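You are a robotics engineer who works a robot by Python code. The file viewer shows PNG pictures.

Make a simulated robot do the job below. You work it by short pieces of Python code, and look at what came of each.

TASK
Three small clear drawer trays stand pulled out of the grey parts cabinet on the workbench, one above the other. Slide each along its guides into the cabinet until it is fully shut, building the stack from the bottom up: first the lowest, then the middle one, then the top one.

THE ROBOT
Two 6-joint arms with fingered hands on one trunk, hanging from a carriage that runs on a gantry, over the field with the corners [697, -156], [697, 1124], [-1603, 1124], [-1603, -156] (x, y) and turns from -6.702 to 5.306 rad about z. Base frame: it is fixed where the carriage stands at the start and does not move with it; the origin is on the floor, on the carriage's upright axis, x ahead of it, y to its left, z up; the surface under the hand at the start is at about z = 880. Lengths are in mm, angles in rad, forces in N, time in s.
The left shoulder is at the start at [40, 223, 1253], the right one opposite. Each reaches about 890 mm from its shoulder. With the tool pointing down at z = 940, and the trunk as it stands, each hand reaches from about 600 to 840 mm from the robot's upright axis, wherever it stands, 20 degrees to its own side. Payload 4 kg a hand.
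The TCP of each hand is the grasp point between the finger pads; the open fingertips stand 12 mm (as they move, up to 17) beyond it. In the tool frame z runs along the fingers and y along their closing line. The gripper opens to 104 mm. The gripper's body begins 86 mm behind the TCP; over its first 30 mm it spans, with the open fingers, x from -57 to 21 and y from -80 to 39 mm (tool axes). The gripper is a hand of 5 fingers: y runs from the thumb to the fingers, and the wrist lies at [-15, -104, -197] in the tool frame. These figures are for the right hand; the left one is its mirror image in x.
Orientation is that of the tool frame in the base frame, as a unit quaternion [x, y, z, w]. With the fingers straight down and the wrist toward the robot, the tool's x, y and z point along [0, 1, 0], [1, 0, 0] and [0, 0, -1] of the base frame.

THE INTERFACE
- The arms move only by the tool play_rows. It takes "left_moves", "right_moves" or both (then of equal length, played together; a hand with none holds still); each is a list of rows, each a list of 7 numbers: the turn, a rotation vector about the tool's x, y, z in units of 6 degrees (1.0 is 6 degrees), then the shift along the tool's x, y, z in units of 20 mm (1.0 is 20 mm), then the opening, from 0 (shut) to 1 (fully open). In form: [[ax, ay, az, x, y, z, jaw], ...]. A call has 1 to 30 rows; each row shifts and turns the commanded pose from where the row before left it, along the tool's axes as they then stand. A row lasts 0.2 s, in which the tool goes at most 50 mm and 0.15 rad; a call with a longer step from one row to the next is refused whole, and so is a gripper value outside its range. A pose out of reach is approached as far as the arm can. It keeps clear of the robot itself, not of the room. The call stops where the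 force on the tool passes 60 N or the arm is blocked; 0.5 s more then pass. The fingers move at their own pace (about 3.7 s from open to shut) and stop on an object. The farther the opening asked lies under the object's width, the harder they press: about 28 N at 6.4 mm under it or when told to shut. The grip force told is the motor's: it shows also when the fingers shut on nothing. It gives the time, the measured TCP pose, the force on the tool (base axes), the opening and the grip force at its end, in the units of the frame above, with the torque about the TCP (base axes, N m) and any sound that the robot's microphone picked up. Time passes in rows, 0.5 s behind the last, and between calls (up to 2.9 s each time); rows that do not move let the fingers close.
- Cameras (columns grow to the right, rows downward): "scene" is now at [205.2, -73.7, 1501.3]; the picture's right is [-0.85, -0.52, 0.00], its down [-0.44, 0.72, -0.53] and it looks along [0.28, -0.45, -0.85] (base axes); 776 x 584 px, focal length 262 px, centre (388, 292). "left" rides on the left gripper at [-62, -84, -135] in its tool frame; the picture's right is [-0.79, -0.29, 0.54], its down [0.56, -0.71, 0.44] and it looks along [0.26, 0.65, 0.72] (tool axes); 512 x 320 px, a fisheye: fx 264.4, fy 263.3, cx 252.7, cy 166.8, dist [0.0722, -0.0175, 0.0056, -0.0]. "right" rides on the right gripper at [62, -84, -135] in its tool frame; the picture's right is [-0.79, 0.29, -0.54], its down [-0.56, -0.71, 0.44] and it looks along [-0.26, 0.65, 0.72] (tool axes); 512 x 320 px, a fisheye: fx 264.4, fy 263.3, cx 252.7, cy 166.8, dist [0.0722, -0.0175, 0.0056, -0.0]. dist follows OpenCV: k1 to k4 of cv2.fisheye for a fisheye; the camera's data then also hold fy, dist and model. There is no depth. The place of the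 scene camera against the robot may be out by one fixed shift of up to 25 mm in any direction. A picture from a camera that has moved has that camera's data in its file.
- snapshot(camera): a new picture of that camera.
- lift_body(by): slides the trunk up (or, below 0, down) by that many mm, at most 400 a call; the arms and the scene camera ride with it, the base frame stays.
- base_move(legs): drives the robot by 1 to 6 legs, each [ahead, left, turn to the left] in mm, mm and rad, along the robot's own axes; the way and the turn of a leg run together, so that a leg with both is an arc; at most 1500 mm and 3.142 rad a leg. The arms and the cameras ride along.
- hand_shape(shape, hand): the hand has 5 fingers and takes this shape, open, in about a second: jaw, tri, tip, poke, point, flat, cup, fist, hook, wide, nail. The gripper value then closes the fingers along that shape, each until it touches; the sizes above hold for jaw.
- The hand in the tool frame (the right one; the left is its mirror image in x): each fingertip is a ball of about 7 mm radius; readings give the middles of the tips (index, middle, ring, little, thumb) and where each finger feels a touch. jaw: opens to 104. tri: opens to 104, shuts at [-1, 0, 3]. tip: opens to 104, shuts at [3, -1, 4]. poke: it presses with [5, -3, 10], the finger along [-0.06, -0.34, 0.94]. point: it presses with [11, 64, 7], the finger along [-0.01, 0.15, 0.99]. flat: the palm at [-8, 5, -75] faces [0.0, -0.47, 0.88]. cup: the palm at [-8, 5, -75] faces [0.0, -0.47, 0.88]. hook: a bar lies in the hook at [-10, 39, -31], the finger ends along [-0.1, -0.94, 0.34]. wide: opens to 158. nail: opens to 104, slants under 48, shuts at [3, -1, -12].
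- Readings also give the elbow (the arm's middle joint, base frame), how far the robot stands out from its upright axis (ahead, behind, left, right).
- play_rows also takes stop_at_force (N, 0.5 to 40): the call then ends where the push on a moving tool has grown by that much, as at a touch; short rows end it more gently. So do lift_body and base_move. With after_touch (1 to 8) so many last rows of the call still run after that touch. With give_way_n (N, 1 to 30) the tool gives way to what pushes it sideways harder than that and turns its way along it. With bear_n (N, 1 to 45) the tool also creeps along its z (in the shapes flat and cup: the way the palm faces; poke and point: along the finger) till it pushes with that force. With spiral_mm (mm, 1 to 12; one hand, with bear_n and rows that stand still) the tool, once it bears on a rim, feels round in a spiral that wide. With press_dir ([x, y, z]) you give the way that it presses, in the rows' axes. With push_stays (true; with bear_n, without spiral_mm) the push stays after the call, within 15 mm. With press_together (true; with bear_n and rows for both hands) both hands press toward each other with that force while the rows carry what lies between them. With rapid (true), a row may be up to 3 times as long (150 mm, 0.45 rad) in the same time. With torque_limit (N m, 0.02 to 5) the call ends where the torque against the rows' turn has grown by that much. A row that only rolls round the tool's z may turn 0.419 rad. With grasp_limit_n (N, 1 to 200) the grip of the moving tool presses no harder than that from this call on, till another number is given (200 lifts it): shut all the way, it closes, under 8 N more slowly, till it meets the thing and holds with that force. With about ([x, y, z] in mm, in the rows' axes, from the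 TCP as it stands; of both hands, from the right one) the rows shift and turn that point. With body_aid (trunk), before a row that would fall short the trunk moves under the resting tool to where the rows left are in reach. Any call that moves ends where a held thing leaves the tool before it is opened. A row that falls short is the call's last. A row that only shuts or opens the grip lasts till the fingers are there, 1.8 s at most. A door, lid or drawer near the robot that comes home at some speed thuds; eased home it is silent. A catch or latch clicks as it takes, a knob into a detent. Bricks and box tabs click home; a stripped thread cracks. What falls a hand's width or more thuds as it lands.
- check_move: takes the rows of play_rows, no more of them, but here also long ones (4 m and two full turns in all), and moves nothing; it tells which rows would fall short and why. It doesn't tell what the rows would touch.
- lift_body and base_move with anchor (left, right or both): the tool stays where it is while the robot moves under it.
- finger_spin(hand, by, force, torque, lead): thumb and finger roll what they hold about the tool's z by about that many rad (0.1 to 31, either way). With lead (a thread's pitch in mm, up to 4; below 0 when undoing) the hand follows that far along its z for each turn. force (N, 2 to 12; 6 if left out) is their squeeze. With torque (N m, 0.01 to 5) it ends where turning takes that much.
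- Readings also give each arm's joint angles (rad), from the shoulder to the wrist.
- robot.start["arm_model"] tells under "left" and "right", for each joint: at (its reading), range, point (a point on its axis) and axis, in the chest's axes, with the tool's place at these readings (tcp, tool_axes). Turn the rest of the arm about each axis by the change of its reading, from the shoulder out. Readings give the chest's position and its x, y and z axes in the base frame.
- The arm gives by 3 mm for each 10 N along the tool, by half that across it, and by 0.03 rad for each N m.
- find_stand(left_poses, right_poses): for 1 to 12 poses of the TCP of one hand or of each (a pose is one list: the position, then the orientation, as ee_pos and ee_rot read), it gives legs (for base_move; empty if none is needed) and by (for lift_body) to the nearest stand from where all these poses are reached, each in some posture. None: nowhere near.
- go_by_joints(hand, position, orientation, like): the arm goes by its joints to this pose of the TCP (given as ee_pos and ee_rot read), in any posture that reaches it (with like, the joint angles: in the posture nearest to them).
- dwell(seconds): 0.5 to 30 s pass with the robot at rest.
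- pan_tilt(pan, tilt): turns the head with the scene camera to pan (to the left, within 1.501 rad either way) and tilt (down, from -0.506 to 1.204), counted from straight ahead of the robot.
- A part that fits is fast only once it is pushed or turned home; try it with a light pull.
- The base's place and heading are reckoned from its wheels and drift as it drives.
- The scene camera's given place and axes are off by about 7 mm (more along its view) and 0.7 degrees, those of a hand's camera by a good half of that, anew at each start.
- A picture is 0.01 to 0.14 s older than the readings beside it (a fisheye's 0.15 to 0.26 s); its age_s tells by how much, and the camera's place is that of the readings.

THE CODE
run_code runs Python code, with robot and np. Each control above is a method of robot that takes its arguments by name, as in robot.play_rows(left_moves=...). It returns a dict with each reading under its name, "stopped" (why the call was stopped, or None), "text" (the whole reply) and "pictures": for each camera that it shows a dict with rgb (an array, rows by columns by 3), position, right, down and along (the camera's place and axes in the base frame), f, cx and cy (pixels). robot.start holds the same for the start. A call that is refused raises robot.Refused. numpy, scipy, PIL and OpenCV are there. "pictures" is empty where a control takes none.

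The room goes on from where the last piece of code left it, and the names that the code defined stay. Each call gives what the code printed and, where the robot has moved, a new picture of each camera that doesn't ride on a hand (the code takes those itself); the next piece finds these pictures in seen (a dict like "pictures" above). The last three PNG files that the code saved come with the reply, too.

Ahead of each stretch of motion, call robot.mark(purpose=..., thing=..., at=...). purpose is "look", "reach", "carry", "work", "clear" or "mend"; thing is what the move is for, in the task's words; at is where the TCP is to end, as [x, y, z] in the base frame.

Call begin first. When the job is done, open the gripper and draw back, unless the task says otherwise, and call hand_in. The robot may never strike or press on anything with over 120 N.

Request:
begin()

```text
The code runs in /workdir/runs/start0.
time_s: 0.0
left_ee_pos: [591.8, 423.9, 1319.6]
left_ee_rot: [0.707, 0.708, 0.0, 0.0]
left_contact_force: [-1.0, 0.2, 0.7]
left_moment: [0.01, 0.02, 0.01]
left_width: 103.5
left_finger_force: 0.1
left_shape: jaw
left_fingertips: [[-11.0, 58.3, 3.3], [9.5, 58.8, 4.0], [31.0, 58.9, -0.6], [54.8, 55.2, -17.7], [-0.8, -59.5, 2.0]]
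left_joint angles: [-0.387, 2.536, 0.0, 1.194, -0.391, 0.873, 2.864]
left_elbow: [175.7, 415.8, 1505.3]
right_ee_pos: [367.9, -528.2, 1349.5]
right_ee_rot: [0.707, 0.707, 0.0, 0.0]
right_contact_force: [-0.6, -0.6, -0.5]
right_moment: [-0.01, -0.01, -0.03]
right_width: 103.5
right_finger_force: 0.0
right_shape: jaw
right_fingertips: [[10.5, 57.9, 2.3], [-10.8, 59.4, 3.8], [-31.4, 59.5, 0.7], [-55.2, 55.4, -18.2], [-0.3, -59.5, 1.8]]
right_joint angles: [0.606, 1.984, 0.0, 1.864, 1.958, -1.415, 0.271]
right_elbow: [-11.2, -537.4, 1385.6]
trunk travel left (down, up): [-506.0, 294.0]
robot x, y, heading: [0.4, -1.0, 0.001]
stands out: [668.0, 94.0, 547.0, 612.0]
chest position: [-0.9, -0.3, 1251.6]
chest axes: [[1.0, 0.0, 0.0], [0.0, 1.0, 0.0], [0.0, 0.0, 1.0]]
head pan, tilt: [-1.021, 1.012]
at 0 s; pictures: scene
```

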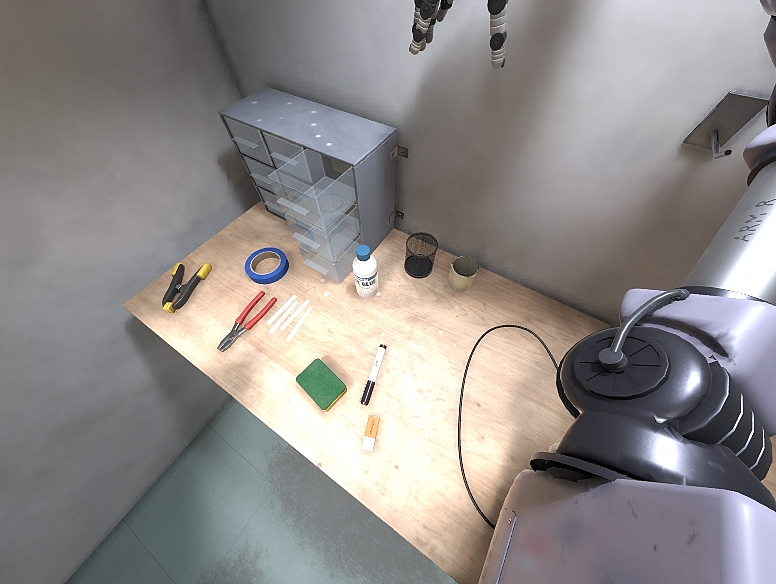

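```python
from PIL import Image
import cv2, json
print(robot.start.keys())
print(robot.start['arm_model'])
P={}
for c in ['scene','left','right']:
    r=robot.snapshot(camera=c)
    p=r['pictures'][c]; P[c]=p
    print(c,{k:v for k,v in p.items() if k!='rgb'})
s0=P['scene']
im=Image.fromarray(s0['rgb'])
im.crop((200,70,440,310)).resize((1200,1200),Image.LANCZOS).save('a.png')
Image.fromarray(P['right']['rgb']).resize((1024,640),Image.LANCZOS).save('b.png')
Image.fromarray(P['left']['rgb']).resize((1024,640),Image.LANCZOS).save('c.png')
```

```text
dict_keys(['stopped', 'text', 'time_s', 'left_ee_pos', 'left_ee_rot', 'left_contact_force', 'left_moment', 'left_width', 'left_finger_force', 'left_shape', 'left_fingertips', 'left_joint angles', 'left_elbow', 'right_ee_pos', 'right_ee_rot', 'right_contact_force', 'right_moment', 'right_width', 'right_finger_force', 'right_shape', 'right_fingertips', 'right_joint angles', 'right_elbow', 'trunk travel left (down, up)', 'robot x, y, heading', 'stands out', 'chest position', 'chest axes', 'head pan, tilt', 'pictures', 'arm_model'])
{'left': {'at': [-0.38694, 2.53561, 0.0, 1.19346, -0.39095, 0.87232, 2.86391], 'range': [[-1.15192, 2.96706], [-0.40143, 2.56563], [0.0, 0.0], [0.03491, 2.51327], [-2.86234, 2.86234], [-2.00713, 2.00713], [-3.00197, 3.00197]], 'point': [[40.0, 152.4, 0.0], [40.0, 223.0, 0.0], [72.0, 281.8, 78.6], [174.8, 419.0, 250.5], [269.6, 455.8, 269.2], [488.1, 439.7, 264.8], [521.2, 439.7, 220.8]], 'axis': [[0.0, -1.0, 0.0], [0.926, 0.0, -0.3774], [0.0, 0.0, 0.0], [-0.215, 0.822, -0.5274], [-0.9752, -0.2099, 0.0704], [-0.2189, 0.9617, -0.165], [-0.6019, 0.0, 0.7986]], 'slides': [False, False, False, False, False, False, False], 'tcp': [592.5, 424.7, 67.5], 'tool_axes': [[0.0, 1.0, 0.0], [1.0, 0.0, 0.0001], [0.0001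, 0.0, -1.0]]}, 'right': {'at': [0.60545, 1.98496, 0.0, 1.86401, 1.95826, -1.41546, 0.27105], 'range': [[-1.15192, 2.96706], [-0.40143, 2.56563], [0.0, 0.0], [0.03491, 2.51327], [-2.86234, 2.86234], [-2.00713, 2.00713], [-3.00197, 3.00197]], 'point': [[40.0, -152.3, 0.0], [40.0, -223.0, 0.0], [16.3, -317.5, 34.2], [-13.9, -538.0, 131.1], [71.0, -538.4, 190.1], [263.6, -543.1, 294.5], [296.7, -543.1, 250.6]], 'axis': [[0.0, -1.0, 0.0], [-0.8222, 0.0, -0.5692], [0.0, 0.0, 0.0], [-0.521, 0.4025, 0.7527], [0.8533, 0.2646, 0.4492], [0.2139, -0.9635, 0.1612], [0.6018, -0.0001, -0.7986]], 'slides': [False, False, False, False, False, False, False], 'tcp': [368.0, -528.1, 97.3], 'tool_axes': [[0.0, 1.0, -0.0001], [1.0, 0.0, 0.0], [0.0, -0.0001, -1.0]]}}
scene {'position': array([ 205.2,  -73.7, 1501.3]), 'right': array([-0.8529, -0.522 ,  0.    ]), 'down': array([-0.4429,  0.7236, -0.5294]), 'along': array([ 0.2764, -0.4516, -0.8484]), 'f': 261.5, 'cx': 388.0, 'cy': 292.0, 'age_s': 0.022}
left {'position': array([ 508.8,  363.5, 1455.5]), 'right': array([-0.2875, -0.789 , -0.5429]), 'down': array([-0.7051,  0.558 , -0.4376]), 'along': array([ 0.6483,  0.257 , -0.7168]), 'f': 264.4, 'cx': 252.7, 'cy': 166.8, 'fy': 263.3, 'dist': array([ 0.0722, -0.0175,  0.0056, -0.    ]), 'model': 'fisheye', 'age_s': 0.182}
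right {'position': array([ 284.8, -465.8, 1486.2]), 'right': array([ 0.288 , -0.7884,  0.5435]), 'down': array([-0.7058, -0.5584, -0.4359]), 'along': array([ 0.6471, -0.2581, -0.7174]), 'f': 264.4, 'cx': 252.7, 'cy': 166.8, 'fy': 263.3, 'dist': array([ 0.0722, -0.0175,  0.0056, -0.    ]), 'model': 'fisheye', 'age_s': 0.188}
at 0 s; pictures: a.png, b.png, c.png
```

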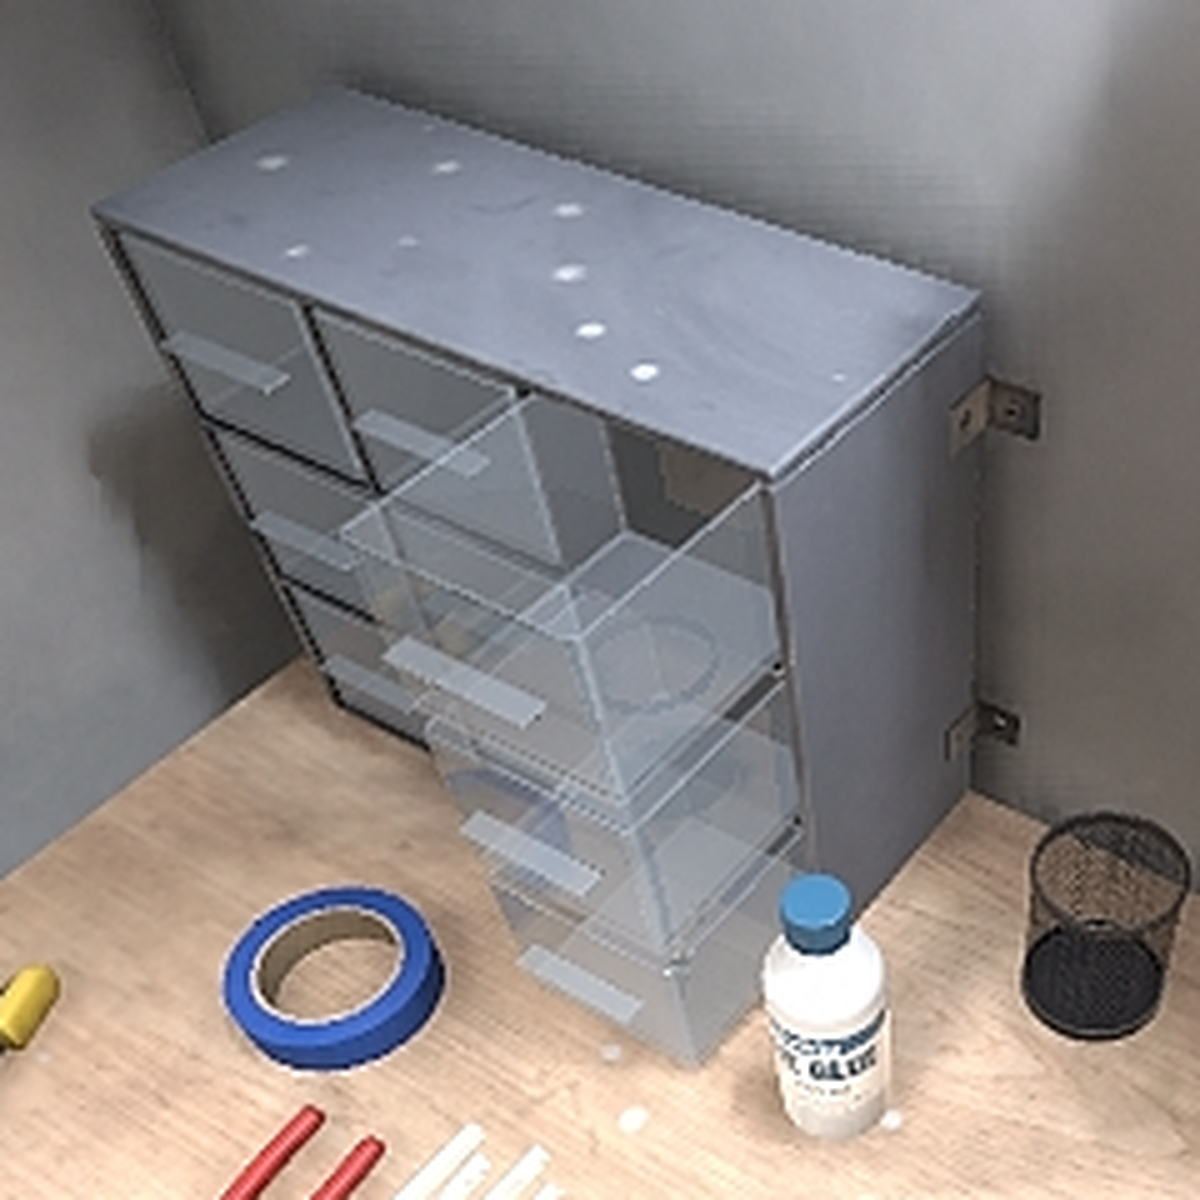

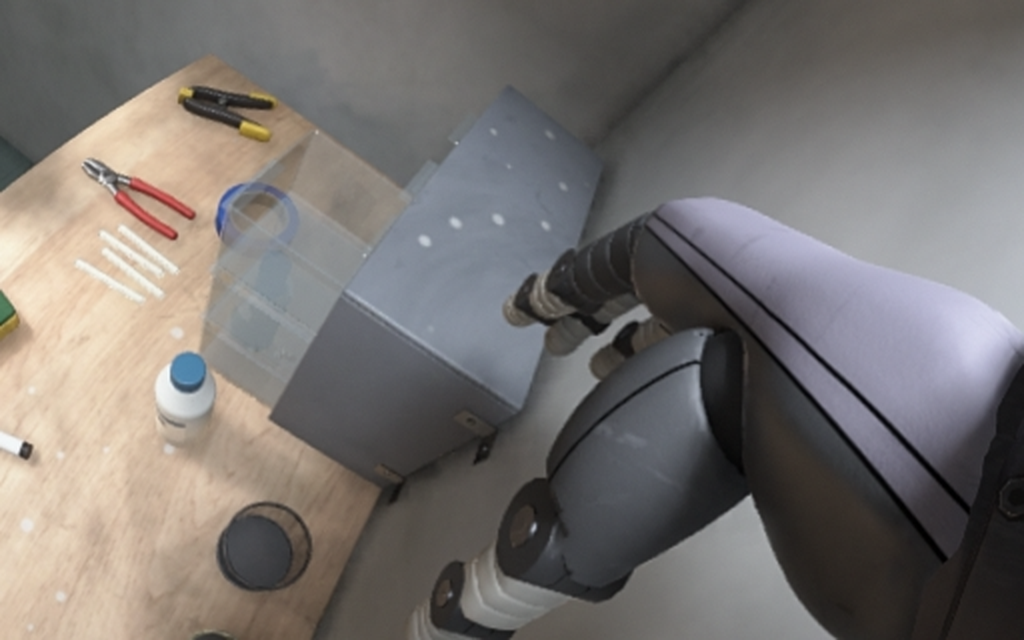

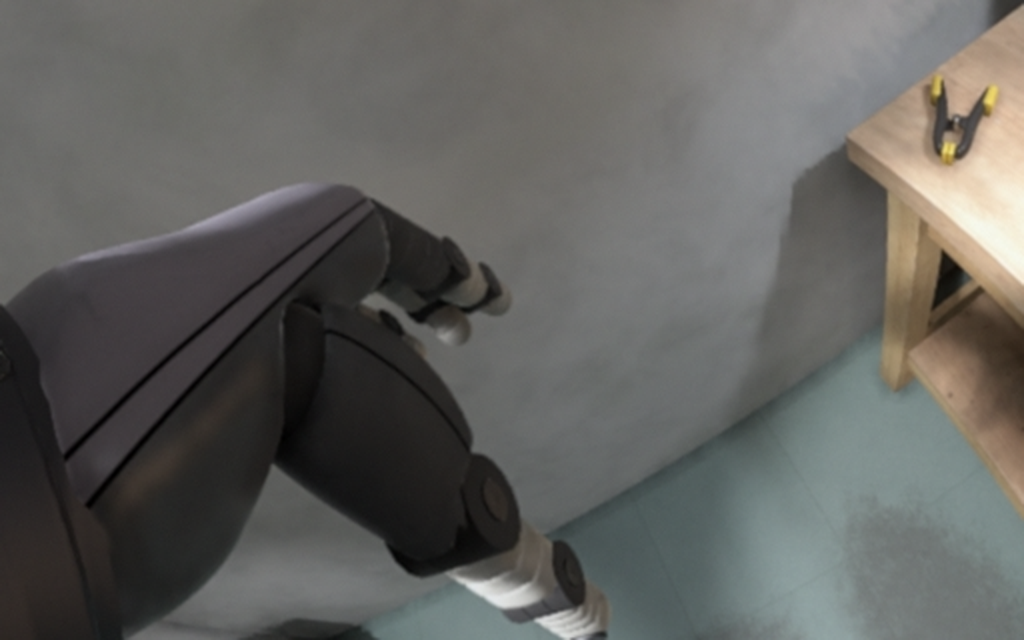

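```python
from scipy.spatial.transform import Rotation as R
np.set_printoptions(precision=3,suppress=True)
def ray(p,u,v):
    if p.get('model')=='fisheye':
        K=np.array([[p['f'],0,p['cx']],[0,p['fy'],p['cy']],[0,0,1]])
        x,y=cv2.fisheye.undistortPoints(np.array([[[u,v]]],float),K,np.array(p['dist'],float))[0,0]
    else:
        x,y=(u-p['cx'])/p['f'],(v-p['cy'])/p['f']
    d=x*np.array(p['right'])+y*np.array(p['down'])+np.array(p['along'])
    return np.array(p['position'],float),d/np.linalg.norm(d)
def proj(p,X):
    d=np.array(X,float)-p['position']
    c=np.array([d@p['right'],d@p['down'],d@p['along']])
    if p.get('model')=='fisheye':
        r=np.hypot(c[0],c[1]); th=np.arctan2(r,c[2]); k=p['dist']
        td=th*(1+k[0]*th**2+k[1]*th**4+k[2]*th**6+k[3]*th**8)
        return np.array([p['cx']+p['f']*td*c[0]/r,p['cy']+p['fy']*td*c[1]/r])
    return np.array([p['cx']+p['f']*c[0]/c[2],p['cy']+p['f']*c[1]/c[2]])
def onplane(p,u,v,ax,val):
    o,d=ray(p,u,v); return o+d*(val-o[ax])/d[ax]
def tri(*obs):
    A=np.zeros((3,3));b=np.zeros(3);rs=[]
    for p,u,v in obs:
        o,d=ray(p,u,v);M=np.eye(3)-np.outer(d,d);A+=M;b+=M@o;rs.append((o,M))
    X=np.linalg.solve(A,b)
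    return X,[round(float(np.linalg.norm(M@(X-o))),1) for o,M in rs]
r0=P['right'];l0=P['left']
S=lambda x,y:(s0,200+x/5-0.5,70+y/5-0.5)
Rr=lambda x,y:(r0,x/2-0.5,y/2-0.5)
pts={'top front near':(S(772,476),Rr(346,290)),'top front far':(S(93,210),Rr(509,86)),'top back near':(S(982,292),Rr(519,411)),'top back far':(S(338,88),Rr(603,164)),
'spot1':(S(644,372),Rr(425,241)),'spot2':(S(591,330),Rr(456,223)),'spot3':(S(568,273),Rr(499,219)),'spot far':(S(272,161),Rr(549,134)),
'toptray front near':(S(573,640),Rr(214,268)),'toptray front far':(S(342,532),Rr(316,131)),'cap':(S(816,900),Rr(188,368)),
'bottom back near':(S(970,790),Rr(383,488)),
'table corner':((s0,124,305),Rr(212,55),(l0,848/2,137/2))}
for k,o in pts.items(): print(k,*tri(*o))
Image.fromarray(r0['rgb']).crop((70,40,270,240)).resize((1200,1200),Image.LANCZOS).save('b.png')
im.crop((255,140,375,295)).resize((1080,1395),Image.LANCZOS).save('a.png')
```

```text
top front near [ 507.528 -451.749 1194.231] [8.1, 8.1]
top front far [ 903.384 -453.531 1192.628] [11.0, 11.0]
top back near [ 497.58  -597.794 1204.224] [8.7, 8.7]
top back far [ 895.09  -606.028 1194.991] [11.5, 11.5]
spot1 [ 590.257 -478.206 1196.723] [9.8, 9.8]
spot2 [ 629.589 -491.385 1196.807] [9.9, 9.9]
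spot3 [ 668.591 -522.306 1197.188] [9.8, 9.8]
spot far [ 857.56  -525.795 1197.998] [10.8, 10.8]
toptray front near [ 504.566 -354.93  1168.35 ] [32.7, 32.7]
toptray front far [ 638.37  -346.291 1181.684] [10.2, 10.2]
cap [ 448.285 -375.331 1057.483] [7.0, 7.0]
bottom back near [ 504.784 -604.648  906.436] [4.7, 4.7]
table corner [963.811   1.588 889.891] [13.1, 6.1, 8.0]
at 0 s; pictures: b.png, a.png
```

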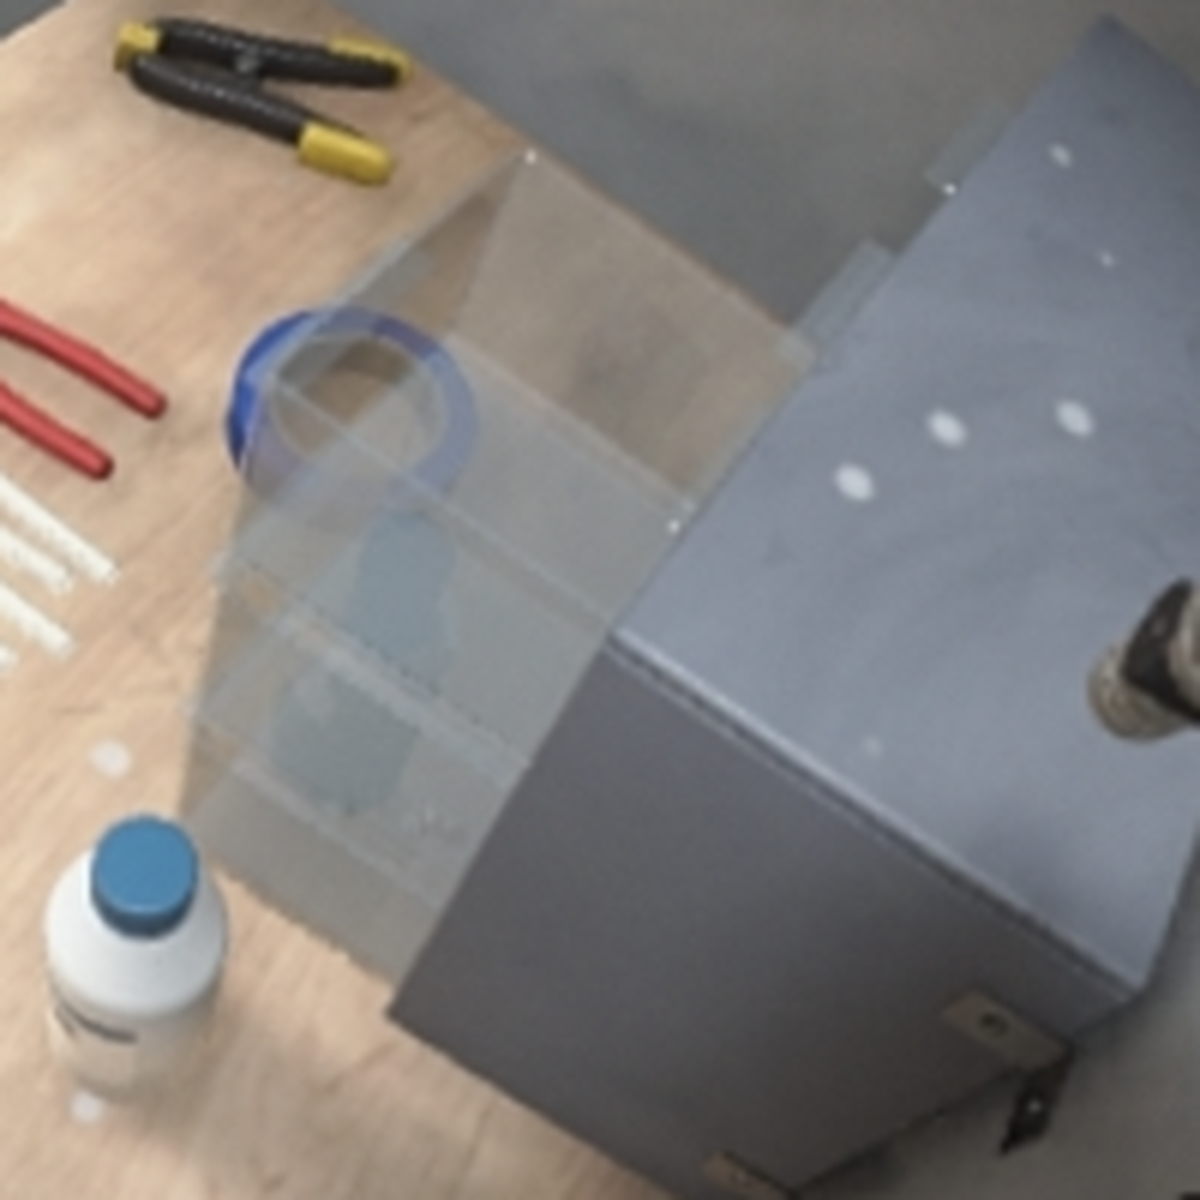

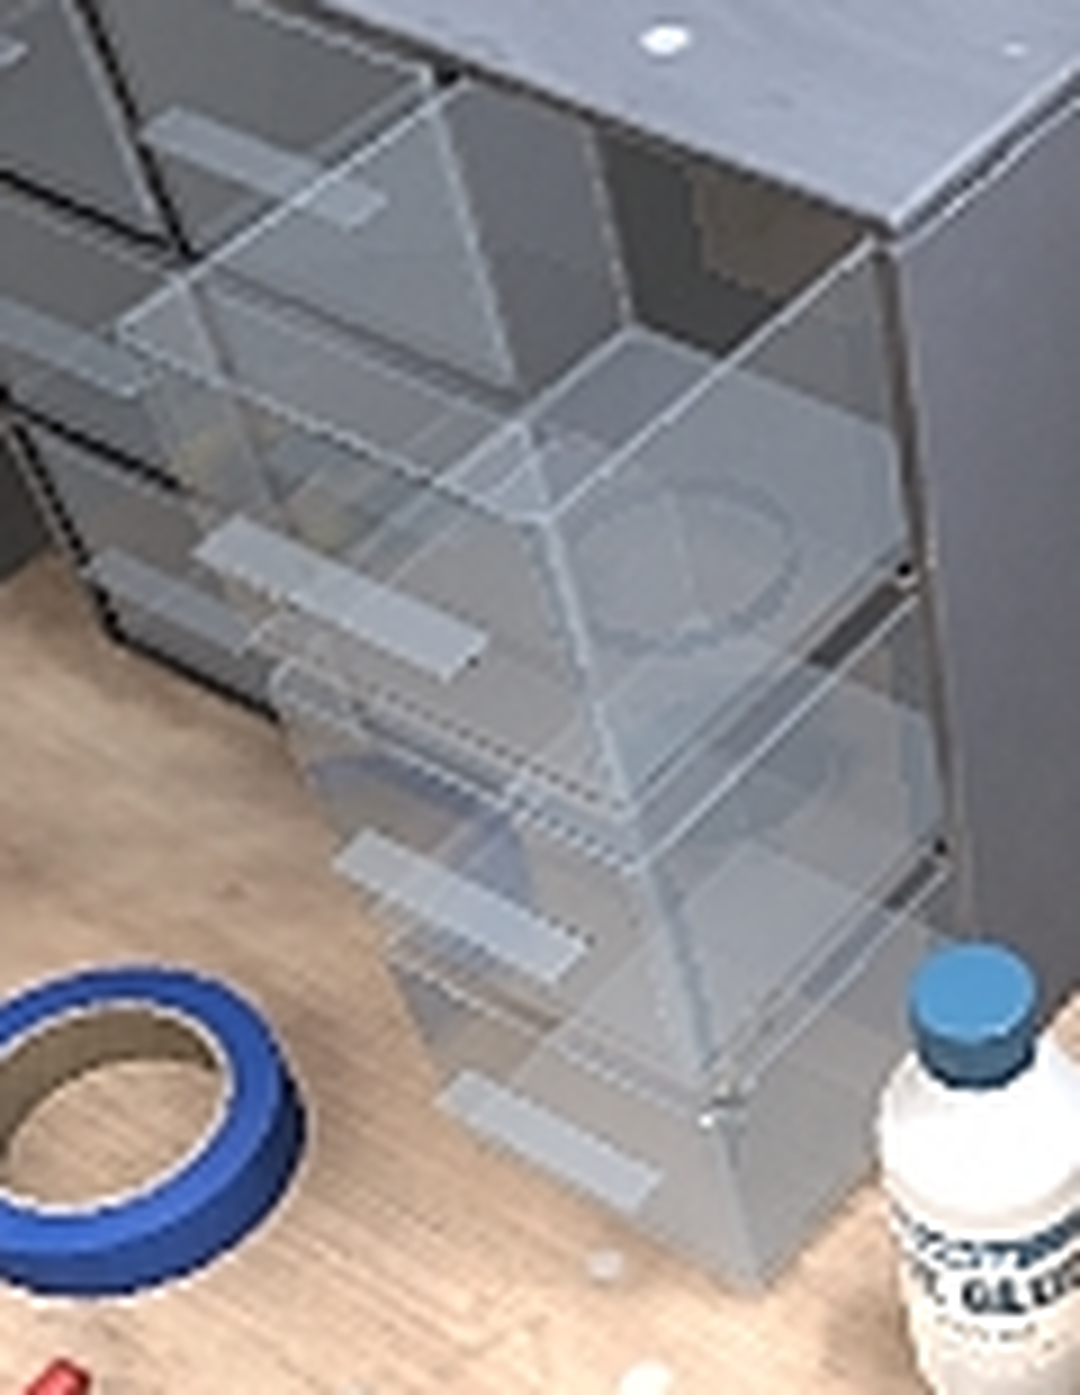

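```python
from PIL import ImageDraw
st=robot.start
Rt=R.from_quat(st['right_ee_rot']);pt=np.array(st['right_ee_pos'])
c=im.crop((390,0,530,90)).resize((1260,810),Image.LANCZOS);d=ImageDraw.Draw(c)
for t in st['right_fingertips']:
    X=pt+Rt.apply(t);u=proj(s0,X);print(X,u)
    x,y=(u[0]+.5-390)*9,(u[1]+.5)*9;d.ellipse((x-4,y-4,x+4,y+4),fill='red')
c.save('a.png')
im.crop((100,200,500,470)).resize((1400,945),Image.LANCZOS).save('b.png')
```

```text
[ 425.8 -517.7 1347.2] [417.081  67.05 ]
[ 427.3 -539.  1345.7] [422.642  63.449]
[ 427.4 -559.6 1348.8] [428.877  56.606]
[ 423.3 -583.4 1367.7] [439.836  36.407]
[ 308.4 -528.5 1347.7] [495.253  81.29 ]
at 0 s; pictures: a.png, b.png
```

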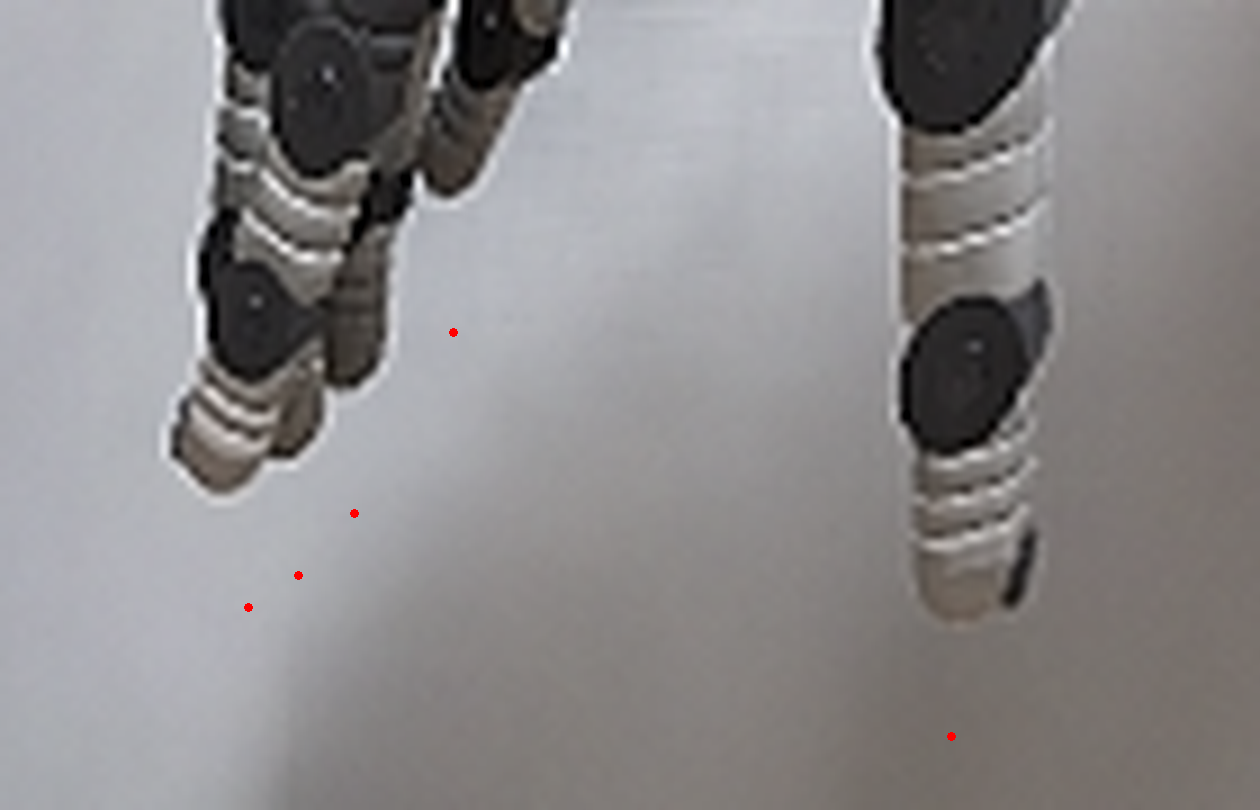

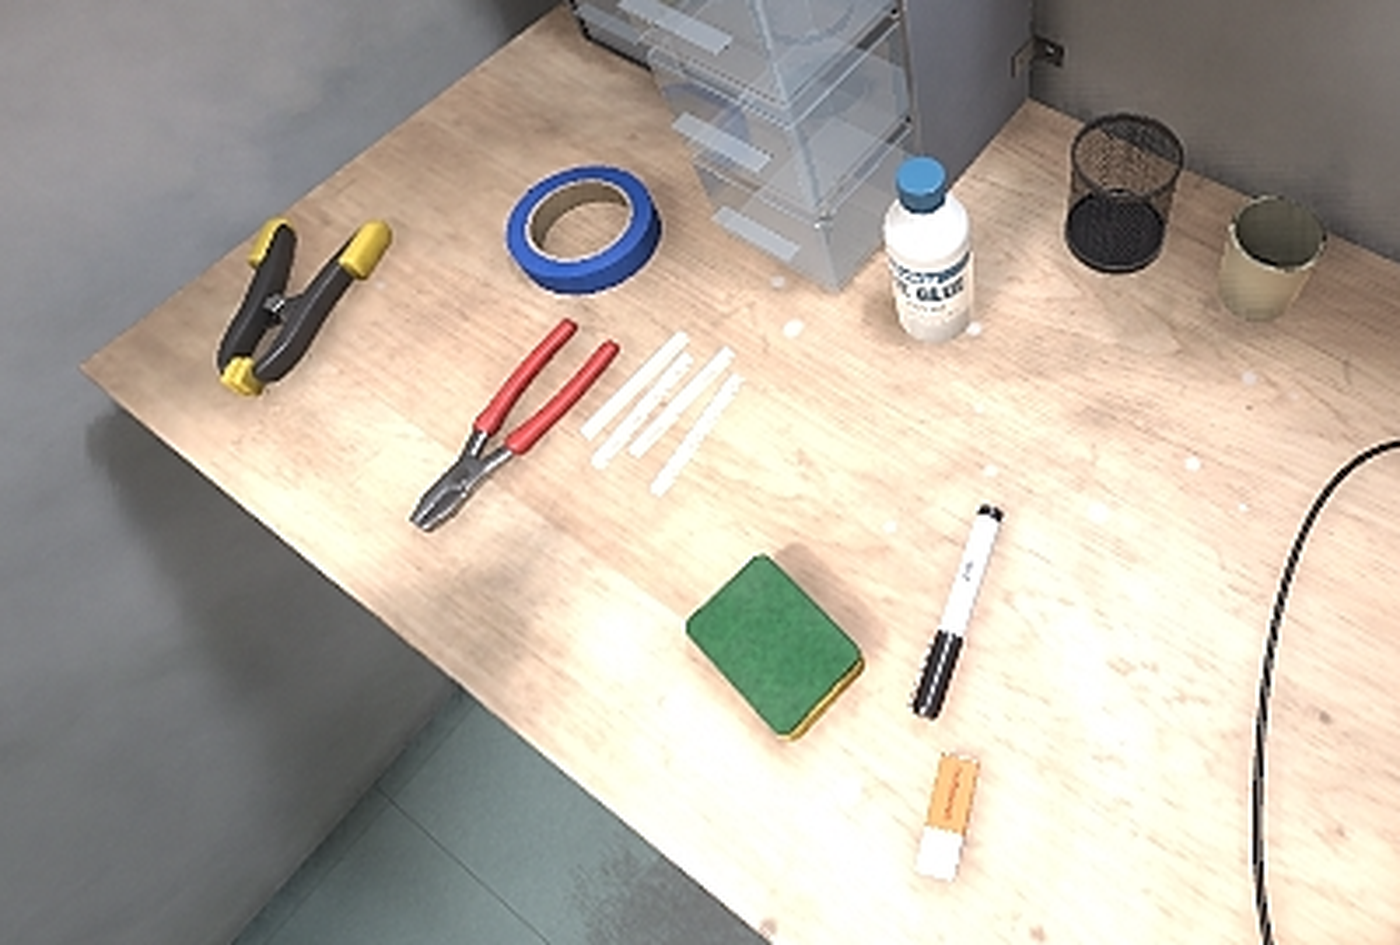

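```python
from scipy.optimize import least_squares
def adj(p,dp,dr):
    q=dict(p);Q=R.from_rotvec(dr);q['position']=np.array(p['position'])+dp
    for k in['right','down','along']:q[k]=Q.apply(p[k])
    return q
S5=lambda x,y:('s',200+x/5-0.5,70+y/5-0.5)
S9=lambda x,y:('s',255+x/9-0.5,140+y/9-0.5)
S35=lambda x,y:('s',100+x/3.5-0.5,200+y/3.5-0.5)
SF=lambda x,y:('s',390+x/9-0.5,y/9-0.5)
R2=lambda x,y:('r',x/2-.5,y/2-.5)
R6=lambda x,y:('r',70+x/6-.5,40+y/6-.5)
L2=lambda x,y:('l',x/2-.5,y/2-.5)
free={'tfn':([S5(772,476),R6(612,630)],'top'),'tff':([S5(93,210),R6(1108,14)],'top'),'tbn':([S5(982,292),R6(1143,985)],'top'),'tbf':([S5(338,88),R2(603,164)],'top'),
'sp1':([S5(644,372),R6(854,483)],'top'),'sp2':([S5(591,330),R6(947,428)],'top'),'sp3':([S5(568,273),R6(1074,418)],'top'),'sp4':([S5(272,161),R2(549,134)],'top'),'sp5':([S5(297,251),R6(1060,155)],'top'),
'tray_n':([S9(545,520),R6(268,378)],None),'tray_f':([S9(118,328),R6(528,150)],None),
'cap':([S9(973,990),R6(145,868)],None),
'ts1':([S35(778,282),R6(110,759)],'tab'),'ts2':([S35(975,329),R6(87,1108)],'tab'),'ts3':([S35(1193,464),R2(61,597)],'tab'),
'tc':([S35(80,368),R2(212,55),L2(848,137)],'tab'),
'pl1':([S35(571,325),R6(153,405)],None),'pl2':([S35(612,347),R6(100,466)],None),
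'cl':([S35(366,249),R6(345,153),L2(990,99)],None)}
fixed=[(pt+Rt.apply(st['right_fingertips'][i]),SF(*uv)) for i,uv in [(0,(222,452)),(1,(285,420)),(2,(350,352)),(3,(452,162)),(4,(962,578))]]
cams0={'s':s0,'r':r0,'l':l0}
names=list(free)
X0=np.array([tri(*[(cams0[c],u,v) for c,u,v in free[n][0]])[0] for n in names])
def mk(x): return {c:adj(cams0[c],x[6*i:6*i+3],x[6*i+3:6*i+6]) for i,c in enumerate('srl')}
def res(x):
    cs=mk(x);r=[]
    r+=list(x[0:3]/16)+list(x[3:6]/0.008)+list(x[6:9]/3)+list(x[9:12]/0.006)+list(x[12:15]/3)+list(x[15:18]/0.006)
    zt,ztab=x[18:20];r.append((ztab-880)/5)
    X=x[20:].reshape(-1,3)
    for n,Xi in zip(names,X):
        for c,u,v in free[n][0]: r+=list((proj(cs[c],Xi)-[u,v])/0.6)
        if free[n][1]=='top':r.append((Xi[2]-zt)/.5)
        if free[n][1]=='tab':r.append((Xi[2]-ztab)/.5)
    for Xi,(c,u,v) in fixed:r+=list((proj(cs[c],Xi)-[u,v])/1.2)
    return np.array(r)
sol=least_squares(res,np.r_[np.zeros(18),1195,880,X0.ravel()],loss='soft_l1',x_scale='jac')
x=sol.x;print(x[:20],sol.cost)
for n,Xi in zip(names,x[20:].reshape(-1,3)):print(n,Xi)
cs=mk(x);sc=cs['s'];print(np.round(res(x),1))
```

```text
[  -5.109   -5.531  -19.197    0.001    0.004    0.005    1.814    0.249
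    0.394   -0.       0.002    0.       0.036    0.573   -0.013    0.003
   -0.001   -0.001 1182.217  881.461] 34.0954075961538
tfn [ 506.794 -451.211 1182.058]
tff [ 901.579 -453.316 1182.143]
tbn [ 507.031 -608.481 1182.269]
tbf [ 897.486 -607.791 1182.15 ]
sp1 [ 592.48  -479.698 1182.213]
sp2 [ 632.47  -493.072 1182.246]
sp3 [ 671.701 -524.395 1182.249]
sp4 [ 863.818 -528.757 1182.324]
sp5 [ 788.707 -473.604 1182.301]
tray_n [ 518.731 -345.748 1169.927]
tray_f [ 637.89  -345.66  1170.123]
cap [ 446.818 -374.961 1043.165]
ts1 [ 536.783 -303.142  881.499]
ts2 [ 415.103 -378.081  881.471]
ts3 [ 223.928 -365.926  881.442]
tc [964.172   2.776 881.447]
pl1 [ 671.417 -214.204  894.444]
pl2 [ 632.923 -217.055  891.887]
cl [ 860.351 -178.823  896.722]
[-0.3 -0.3 -1.2  0.2  0.5  0.6  0.6  0.1  0.1 -0.   0.3  0.   0.   0.2
 -0.   0.5 -0.2 -0.2  0.3  0.2 -1.3 -0.4 -0.2 -0.3 -0.  -1.1 -0.6  0.2
 -0.1 -0.5  0.1  0.   0.3  0.1  0.5 -0.2  0.  -0.8 -0.1  0.2  0.1  0.1
 -0.2 -0.  -0.1  0.1  0.1  0.1  0.1 -0.   0.2  0.1  0.   0.1 -0.4  0.6
  0.3  0.6  0.2 -0.3  0.4  0.1  0.4  0.2  0.4  0.3  0.2 -0.4 -0.1 -0.1
 -0.1  0.2  0.3  0.2  0.1 -0.3  5.1 22.1  1.1 -1.9  0.1 -0.2  0.   0.
  0.2  0.  -0.2 -0.2 -0.2  0.1 -0.   0.4 -0.1 -1.  -0.2 -0.4 -0.5 -0.
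 -0.3 -0.2 -0.1  0.3 -0.2 -0.1 -0.1  0.2 -0.7 -0.4  0.2  0.3  0.3  0.6
  0.6 -0.3 -0.2 -0.1 -0.7  0.5 -0.5  0.2  0.4 -0.2]
at 0 s; pictures: none, as the robot has not moved
```

```python
f9=lambda x,y,ax,val:onplane(sc,*S9(x,y)[1:],ax,val)
print('near corners (x=517)')
for n,uv in {'top top':(545,520),'top bot':(630,818),'mid top':(642,866),'mid bot':(708,1088),'low top':(712,1120),'low bot':(758,1297),'top top@cab':(875,240),'mid top@cab':(918,595),'low top@cab':(945,870)}.items(): print(n,f9(*uv,0,518),f9(*uv,1,-346))
print('handles: at face')
for n,uv in {'top far':(238,515),'top near':(490,638),'mid far':(372,828),'mid near':(590,945),'low far':(472,1070),'low near':(666,1175)}.items(): print(n,f9(*uv,1,-346))
for n,uv,z in [('top far',(195,552),1128),('top near',(452,678),1128),('mid far',(333,862),1029),('mid near',(555,982),1029),('low far',(436,1102),930),('low near',(635,1208),930)]: print(n,f9(*uv,2,z))
print('shut handle',f9(175,108,2,1128),f9(388,200,2,1128),f9(140,135,2,1128),f9(355,225,2,1128), 'shut top edge',f9(425,68,2,1170),f9(265,5,2,1170))
f35=lambda x,y,z:onplane(sc,*S35(x,y)[1:],2,z)
print('tape',f35(581,215,905),f35(655,215,905),f35(640,240,905),f35(507,225,905))
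print('pliers',f35(420,520,890),'sticks',f35(682,335,886),f35(587,433,886),f35(738,380,886),f35(657,492,886))
print('sponge',[f35(*uv,910) for uv in[(762,555),(687,625),(785,737),(862,660)]])
print('bottle',f35(935,310,881),f35(885,240,1000),f35(970,235,1000))
print('table edge',f35(770,940,881),onplane(sc,457,583,2,881))
print('floor wall',onplane(sc,230,398,2,0),onplane(sc,70,580,2,0))
print('floor wall L',onplane(cs['l'],560/2,525/2,2,0),onplane(cs['l'],870/2,335/2,2,0))
print('shelf',[onplane(sc,*uv,1,-610) for uv in [(728,92),(770,98),(728,153)]])
```

```text
near corners (x=517)
top top [ 518.    -344.753 1171.264] [ 519.493 -346.    1169.804]
top bot [ 518.    -345.105 1088.938] [ 519.071 -346.    1087.614]
mid top [ 518.    -344.679 1073.763] [ 519.582 -346.    1071.73 ]
mid bot [ 518.    -345.853  989.527] [ 518.176 -346.     989.255]
low top [ 518.    -344.202  977.554] [ 520.157 -346.     974.131]
low bot [ 518.    -342.748  893.154] [ 521.923 -346.     885.886]
top top@cab [ 518.    -456.804 1170.539] [ 424.705 -346.    1261.972]
mid top@cab [ 518.    -456.496 1073.276] [ 424.889 -346.    1193.015]
low top@cab [ 518.    -453.36   976.324] [ 426.773 -346.    1121.463]
handles: at face
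top far [ 622.732 -346.    1128.034]
top near [ 548.203 -346.    1126.707]
mid far [ 620.641 -346.    1030.398]
mid near [ 547.668 -346.    1027.871]
low far [ 620.333 -346.     930.432]
low near [ 546.654 -346.     930.287]
top far [ 622.001 -331.576 1128.   ]
top near [ 545.562 -331.018 1128.   ]
mid far [ 622.243 -332.269 1029.   ]
mid near [ 546.347 -331.055 1029.   ]
low far [ 621.656 -331.296  930.   ]
low near [ 547.006 -332.136  930.   ]
shut handle [ 752.991 -457.802 1128.   ] [ 677.02  -456.376 1128.   ] [ 751.763 -443.862 1128.   ] [ 676.768 -443.835 1128.   ] shut top edge [ 649.276 -456.464 1170.   ] [ 700.726 -456.687 1170.   ]
tape [ 732.052 -290.189  905.   ] [ 681.872 -321.384  905.   ] [ 674.426 -296.657  905.   ] [ 774.433 -251.978  905.   ]
pliers [646.397 -51.664 890.   ] sticks [ 599.383 -254.207  886.   ] [ 600.873 -157.321  886.   ] [ 537.749 -246.875  886.   ] [ 527.52  -150.576  886.   ]
sponge [array([ 428.174, -151.401,  910.   ]), array([438.916, -93.617, 910.   ]), array([348.137, -75.939, 910.   ]), array([ 335.927, -133.352,  910.   ])]
bottle [ 450.963 -376.708  881.   ] [ 459.894 -345.669 1000.   ] [ 414.744 -378.569 1000.   ]
table edge [297.902   8.068 881.   ] [ 12.464  11.105 881.   ]
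floor wall [1045.208  145.722    0.   ] [1043.356  940.67     0.   ]
floor wall L [1055.322  961.979    0.   ] [1040.122  -95.883    0.   ]
shelf [array([  46.699, -610.   , 1342.277]), array([   8.19, -610.  , 1344.16]), array([  -6.938, -610.   , 1283.769])]
at 0 s; pictures: none, as the robot has not moved
```

```python
AM=st['arm_model']
def fk(h,q):
    m=AM[h];Rm=np.eye(3);t=np.zeros(3);pts=[]
    for i in range(7):
        p=np.array(m['point'][i]);a=np.array(m['axis'][i]);pts.append(Rm@p+t)
        if np.linalg.norm(a)<.5:continue
        Q=R.from_rotvec(a/np.linalg.norm(a)*(q[i]-m['at'][i])).as_matrix()
        t=t+Rm@(p-Q@p);Rm=Rm@Q
    return Rm@np.array(m['tcp'])+t,Rm@np.array(m['tool_axes']).T,np.array(pts)
idx=[0,1,3,4,5,6]
def ik(h,p,Rm,q0,chest=(-0.9,-0.3,1251.6),head=0):
    C=R.from_euler('z',head).as_matrix();pc=C.T@(np.array(p)-chest);Rc=C.T@Rm
    rg=np.array(AM[h]['range'])[idx]
    def f(v):
        q=np.zeros(7);q[idx]=v;a,b,_=fk(h,q)
        return np.r_[a-pc,200*R.from_matrix(b@Rc.T).as_rotvec()]
    s=least_squares(f,np.clip(np.array(q0)[idx],rg[:,0]+1e-4,rg[:,1]-1e-4),bounds=(rg[:,0],rg[:,1]))
    q=np.zeros(7);q[idx]=s.x
    return q,np.linalg.norm(s.fun),(C@fk(h,q)[2].T).T+chest
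def Rflat(tilt=0,yaw=0):
    ft=np.array([0,.882,.471]);nt=np.array([0,-.471,.882]);ft/=np.linalg.norm(ft);nt/=np.linalg.norm(nt)
    fb=np.array([0,-np.cos(tilt),-np.sin(tilt)]);nb=np.array([0,np.sin(tilt),-np.cos(tilt)])
    M=np.c_[np.cross(fb,nb),fb,nb]@np.c_[np.cross(ft,nt),ft,nt].T
    return R.from_euler('z',yaw).as_matrix()@M
tip=np.array([-10,106,-22.])
Rf=Rflat(0.03);print(Rf,R.from_matrix(Rf).as_quat())
rng=np.random.default_rng(0)
tg=[(583,-300,948),(583,-452,948),(583,-300,1146),(583,-452,1146)]
for T in tg:
    sols=[]
    rg=np.array(AM['right']['range'])
    for k in range(25):
        q,e,pp=ik('right',np.array(T)-Rf@tip,Rf,rng.uniform(rg[:,0],rg[:,1]))
        if e<1 and not any(np.abs(q-s).max()<.05 for s in sols): sols.append(q);print(T,q,'elbow',pp[3].round(),'wrist',pp[5].round())
poses=[list(np.array(T)-Rf@tip)+list(R.from_matrix(Rf).as_quat()) for T in tg]
print(robot.find_stand(right_poses=poses)['text'])
```

```text
[[ 1.     0.     0.   ]
 [ 0.    -0.896 -0.444]
 [ 0.     0.444 -0.896]] [0.974 0.    0.    0.228]
(583, -300, 948) [ 0.726 -0.365  0.     0.659 -1.333 -1.759  1.835] elbow [ 275. -100. 1031.] wrist [ 578.  -34. 1011.]
(583, -300, 948) [ 0.671 -0.33   0.     1.142  1.73   1.809 -1.746] elbow [ 265. -112. 1015.] wrist [ 578.  -34. 1011.]
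(583, -452, 948) [ 0.64  -0.117  0.     0.896 -1.198 -1.622  1.632] elbow [ 267. -183.  996.] wrist [ 578. -186. 1011.]
(583, -452, 948) [ 0.6   -0.025  0.     1.328  1.986  1.734 -1.891] elbow [ 258. -215.  985.] wrist [ 578. -186. 1011.]
(583, -452, 1146) [ 0.804 -0.051  0.     1.622  1.838  1.913 -2.371] elbow [ 308. -206. 1035.] wrist [ 578. -186. 1209.]
(583, -452, 1146) [ 0.84  -0.131  0.     1.193 -1.267 -1.817  1.169] elbow [ 313. -178. 1047.] wrist [ 578. -186. 1209.]
legs: [[75.0, 150.0, 0.0]]
by: 0.0
at 0 s; pictures: scene
```

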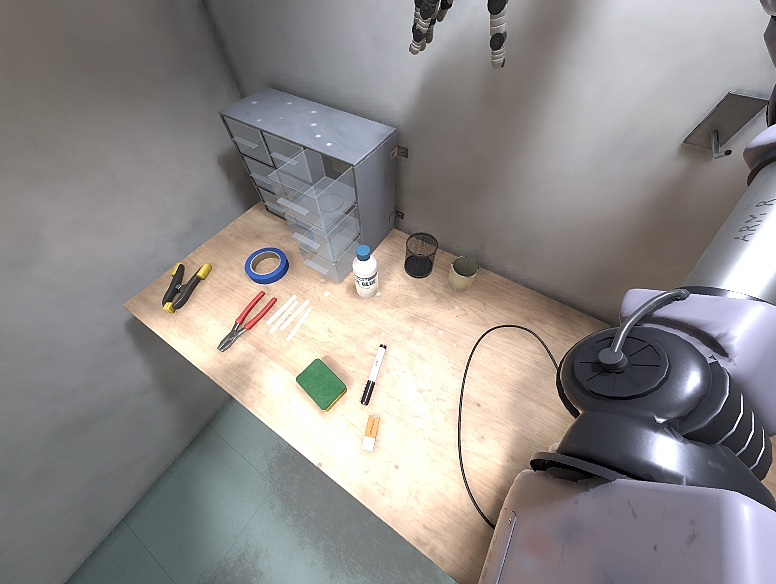

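```python
from scipy.spatial.transform import Slerp
q0=np.array(st['right_joint angles']);rg=np.array(AM['right']['range'])
def evalstand(bx,by,hd,verbose=False):
    C=R.from_euler('z',hd);ch=np.array([bx,by,1251.6])
    p0=C.apply(pt)+[bx,by,0];R0=C*Rt
    keys=[(583,-300,948),(583,-452,948),(583,-300,948),(583,-300,1047),(583,-452,1047),(583,-300,1146),(583,-452,1146)]
    p1=np.array(keys[0])-Rf@tip;sl=Slerp([0,1],R.concatenate([R0,R.from_matrix(Rf)]))
    path=[(p0+(p1-p0)*s,sl(min(1,s*1.3)).as_matrix()) for s in np.linspace(0,1,7)[1:]]+[(np.array(k)-Rf@tip,Rf) for k in keys[1:]]
    q=q0.copy();mar=9;ez=9e9;trav=0;m2=9
    for p,M in path:
        qn,e,pp=ik('right',p,M,q,ch,hd)
        if e>1:return None
        trav+=np.abs(qn-q).sum();q=qn
        mar=min(mar,np.min(np.minimum(q-rg[:,0],rg[:,1]-q)[idx]));ez=min(ez,pp[3][2]);m2=min(m2,q[1])
        if verbose:print(p.round(),q,pp[3].round(),pp[5].round())
    return round(mar,2),round(ez),round(trav,1),round(m2,2)
for hd in [0,-0.3,-0.6]:
  for bx in [0,75,150,225]:
    for by in [350,425,500,575]:
        e=evalstand(bx,by,hd)
        if e:print(bx,by,hd,e)
```

```text
at 0 s; pictures: none, as the robot has not moved
```

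```python
def allsol(h,p,M,ch,hd,n=30):
    rg=np.array(AM[h]['range']);sols=[]
    for k in range(n):
        q,e,pp=ik(h,p,M,rng.uniform(rg[:,0],rg[:,1]),ch,hd)
        if e<1 and not any(np.abs(q-s[0]).max()<.05 for s in sols): sols.append((q,pp))
    return sols
for bx,by,hd in [(75,150,0),(150,500,0),(250,500,0),(150,300,-0.5),(150,300,-0.87)]:
    print('stand',bx,by,hd)
    for T in tg:
        for q,pp in allsol('right',np.array(T)-Rf@tip,Rf,np.array([bx,by,1251.6]),hd): print('  ',T,q,pp[3].round())
```

```text
stand 75 150 0
   (583, -300, 948) [ 0.394 -0.147  0.     1.293 -1.25  -1.66   1.482] [274. -22. 949.]
   (583, -300, 948) [ 0.361 -0.043  0.     1.708  1.943  1.781 -2.026] [265. -58. 941.]
   (583, -452, 948) [ 0.379  0.39   0.     1.601  2.393  1.759 -1.934] [ 261. -204.  967.]
   (583, -452, 948) [ 0.404  0.184  0.     1.269 -0.934 -1.571  1.45 ] [ 276. -136.  952.]
   (583, -300, 1146) [ 0.626 -0.095  0.     1.973  1.733  1.928 -2.557] [340. -40. 992.]
   (583, -300, 1146) [ 0.661 -0.166  0.     1.551 -1.354 -1.845  0.984] [ 347.  -16. 1002.]
   (583, -452, 1146) [ 0.661  0.233  0.     1.534 -0.953 -1.828  0.995] [ 344. -153. 1006.]
stand 150 500 0
   (583, -300, 948) [ 0.232  0.642  0.     1.243 -0.481 -1.383  1.513] [283.  71. 990.]
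   (583, -452, 948) [ 0.7    0.739  0.     0.345 -0.654 -0.785  1.566] [ 377.   45. 1077.]
   (583, -452, 948) [ 0.638  0.924  0.     0.618  2.82   0.923 -1.886] [ 338.    2. 1103.]
   (583, -300, 1146) [ 0.41   0.849  0.     1.556 -0.29  -1.737  1.204] [ 308.   19. 1055.]
   (583, -300, 1146) [-0.58   1.963  0.     1.771  0.764 -1.466  2.243] [ 287.  -41. 1345.]
   (583, -300, 1146) [-0.624  2.209  0.     1.427 -2.079  1.233 -1.129] [ 334.    1. 1400.]
   (583, -452, 1146) [-0.917  2.145  0.     0.782 -1.807  0.826 -1.539] [ 357.  -12. 1341.]
   (583, -452, 1146) [-0.844  2.013  0.     1.199  0.905 -0.978  2.051] [ 320.  -34. 1327.]
   (583, -452, 1146) [ 0.694  0.915  0.     0.933 -0.291 -1.249  1.11 ] [ 348.    4. 1110.]
stand 250 500 0
   (583, -300, 948) [-0.258  0.922  0.     1.631 -0.197 -1.516  1.79 ] [ 266.    3. 1043.]
   (583, -300, 948) [-1.133  2.166  0.     1.513 -2.317  1.113 -0.529] [ 478.   -8. 1306.]
   (583, -300, 948) [-1.1    1.852  0.     1.774  0.473 -1.34   2.724] [ 389.  -54. 1268.]
   (583, -452, 948) [ 0.009  0.969  0.     1.037 -0.158 -1.047  1.643] [ 322.   -7. 1057.]
stand 150 300 -0.5
   (583, -300, 948) [ 0.516 -0.319  0.     1.044 -1.355 -1.272  1.403] [294.  90. 982.]
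   (583, -300, 948) [ 0.478 -0.247  0.     1.477  1.956  1.359 -2.14 ] [277.  72. 969.]
   (583, -452, 948) [ 0.716  0.066  0.     1.108  2.24   1.24  -2.06 ] [ 285.  -54. 1012.]
   (583, -452, 948) [ 0.756 -0.049  0.     0.695 -1.145 -1.106  1.467] [ 313.  -24. 1022.]
   (583, -300, 1146) [ 0.741 -0.396  0.     1.327 -1.309 -1.492  0.94 ] [ 349.   88. 1038.]
   (583, -300, 1146) [ 0.706 -0.307  0.     1.746  1.932  1.597 -2.573] [ 335.   63. 1022.]
   (583, -452, 1146) [ 0.893  0.087  0.     1.414  2.326  1.544 -2.442] [ 315.  -78. 1060.]
   (583, -452, 1146) [ 0.922 -0.075  0.     1.054 -1.003 -1.382  0.994] [ 346.  -32. 1068.]
stand 150 300 -0.87
   (583, -452, 1146) [ 1.203 -0.334  0.     0.747  2.136  1.268 -2.223] [ 294.  -42. 1163.]
at 0 s; pictures: none, as the robot has not moved
```

```python
robot.mark(purpose="reach",thing="lowest drawer tray",at=[593,-200,895])
r=robot.hand_shape(shape="flat",hand="right");print(r['text'])
tips=np.array(r['right_fingertips'])
print((Rflat(0)@tips.T).T, Rflat(0)@np.array([-15,-104,-197]), Rflat(0)@np.array([62,-84,-135]),Rflat(0)@np.array([-8,5,-75]))
p=robot.snapshot(camera='right')['pictures']['right']
Image.fromarray(p['rgb']).resize((1024,640),Image.LANCZOS).save('b.png')
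```

```text
time_s: 0.9
left_ee_pos: [591.9, 423.9, 1319.6]
left_ee_rot: [0.707, 0.708, 0.0, 0.0]
left_contact_force: [0.2, 0.1, 0.6]
left_moment: [-0.01, 0.02, 0.0]
left_width: 103.5
left_finger_force: 0.1
left_shape: jaw
left_fingertips: [[-11.0, 58.3, 3.3], [9.5, 58.8, 4.0], [31.0, 58.9, -0.6], [54.8, 55.2, -17.7], [-0.8, -59.5, 2.0]]
left_joint angles: [-0.387, 2.536, 0.0, 1.194, -0.391, 0.873, 2.864]
left_elbow: [175.7, 415.8, 1505.3]
right_ee_pos: [367.9, -528.2, 1349.5]
right_ee_rot: [0.707, 0.707, 0.0, 0.0]
right_contact_force: [0.0, 0.0, 0.0]
right_moment: [0.03, -0.01, -0.01]
right_width: 0.0
right_finger_force: 0.1
right_shape: flat
right_fingertips: [[14.7, 92.8, -19.8], [-10.1, 104.8, -17.8], [-34.6, 94.4, -21.4], [-59.2, 72.9, -33.2], [49.0, 52.5, -45.2]]
right_joint angles: [0.606, 1.986, 0.0, 1.864, 1.958, -1.415, 0.271]
right_elbow: [-11.2, -537.4, 1385.6]
trunk travel left (down, up): [-506.0, 294.0]
robot x, y, heading: [0.4, -1.0, 0.001]
stands out: [668.0, 94.0, 547.0, 612.0]
chest position: [-0.9, -0.3, 1251.6]
chest axes: [[1.0, 0.0, 0.0], [0.0, 1.0, 0.0], [0.0, 0.0, 1.0]]
head pan, tilt: [-1.021, 1.012]
[[ 14.7   -72.532  61.18 ]
 [-10.1   -84.06   65.068]
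 [-34.6   -73.19   63.345]
 [-59.2   -48.666  63.626]
 [ 49.    -25.019  64.601]] [-15.    184.537 124.785] [ 62.    137.689  79.515] [-8.    30.919 68.513]
at 1 s; pictures: scene, b.png
```

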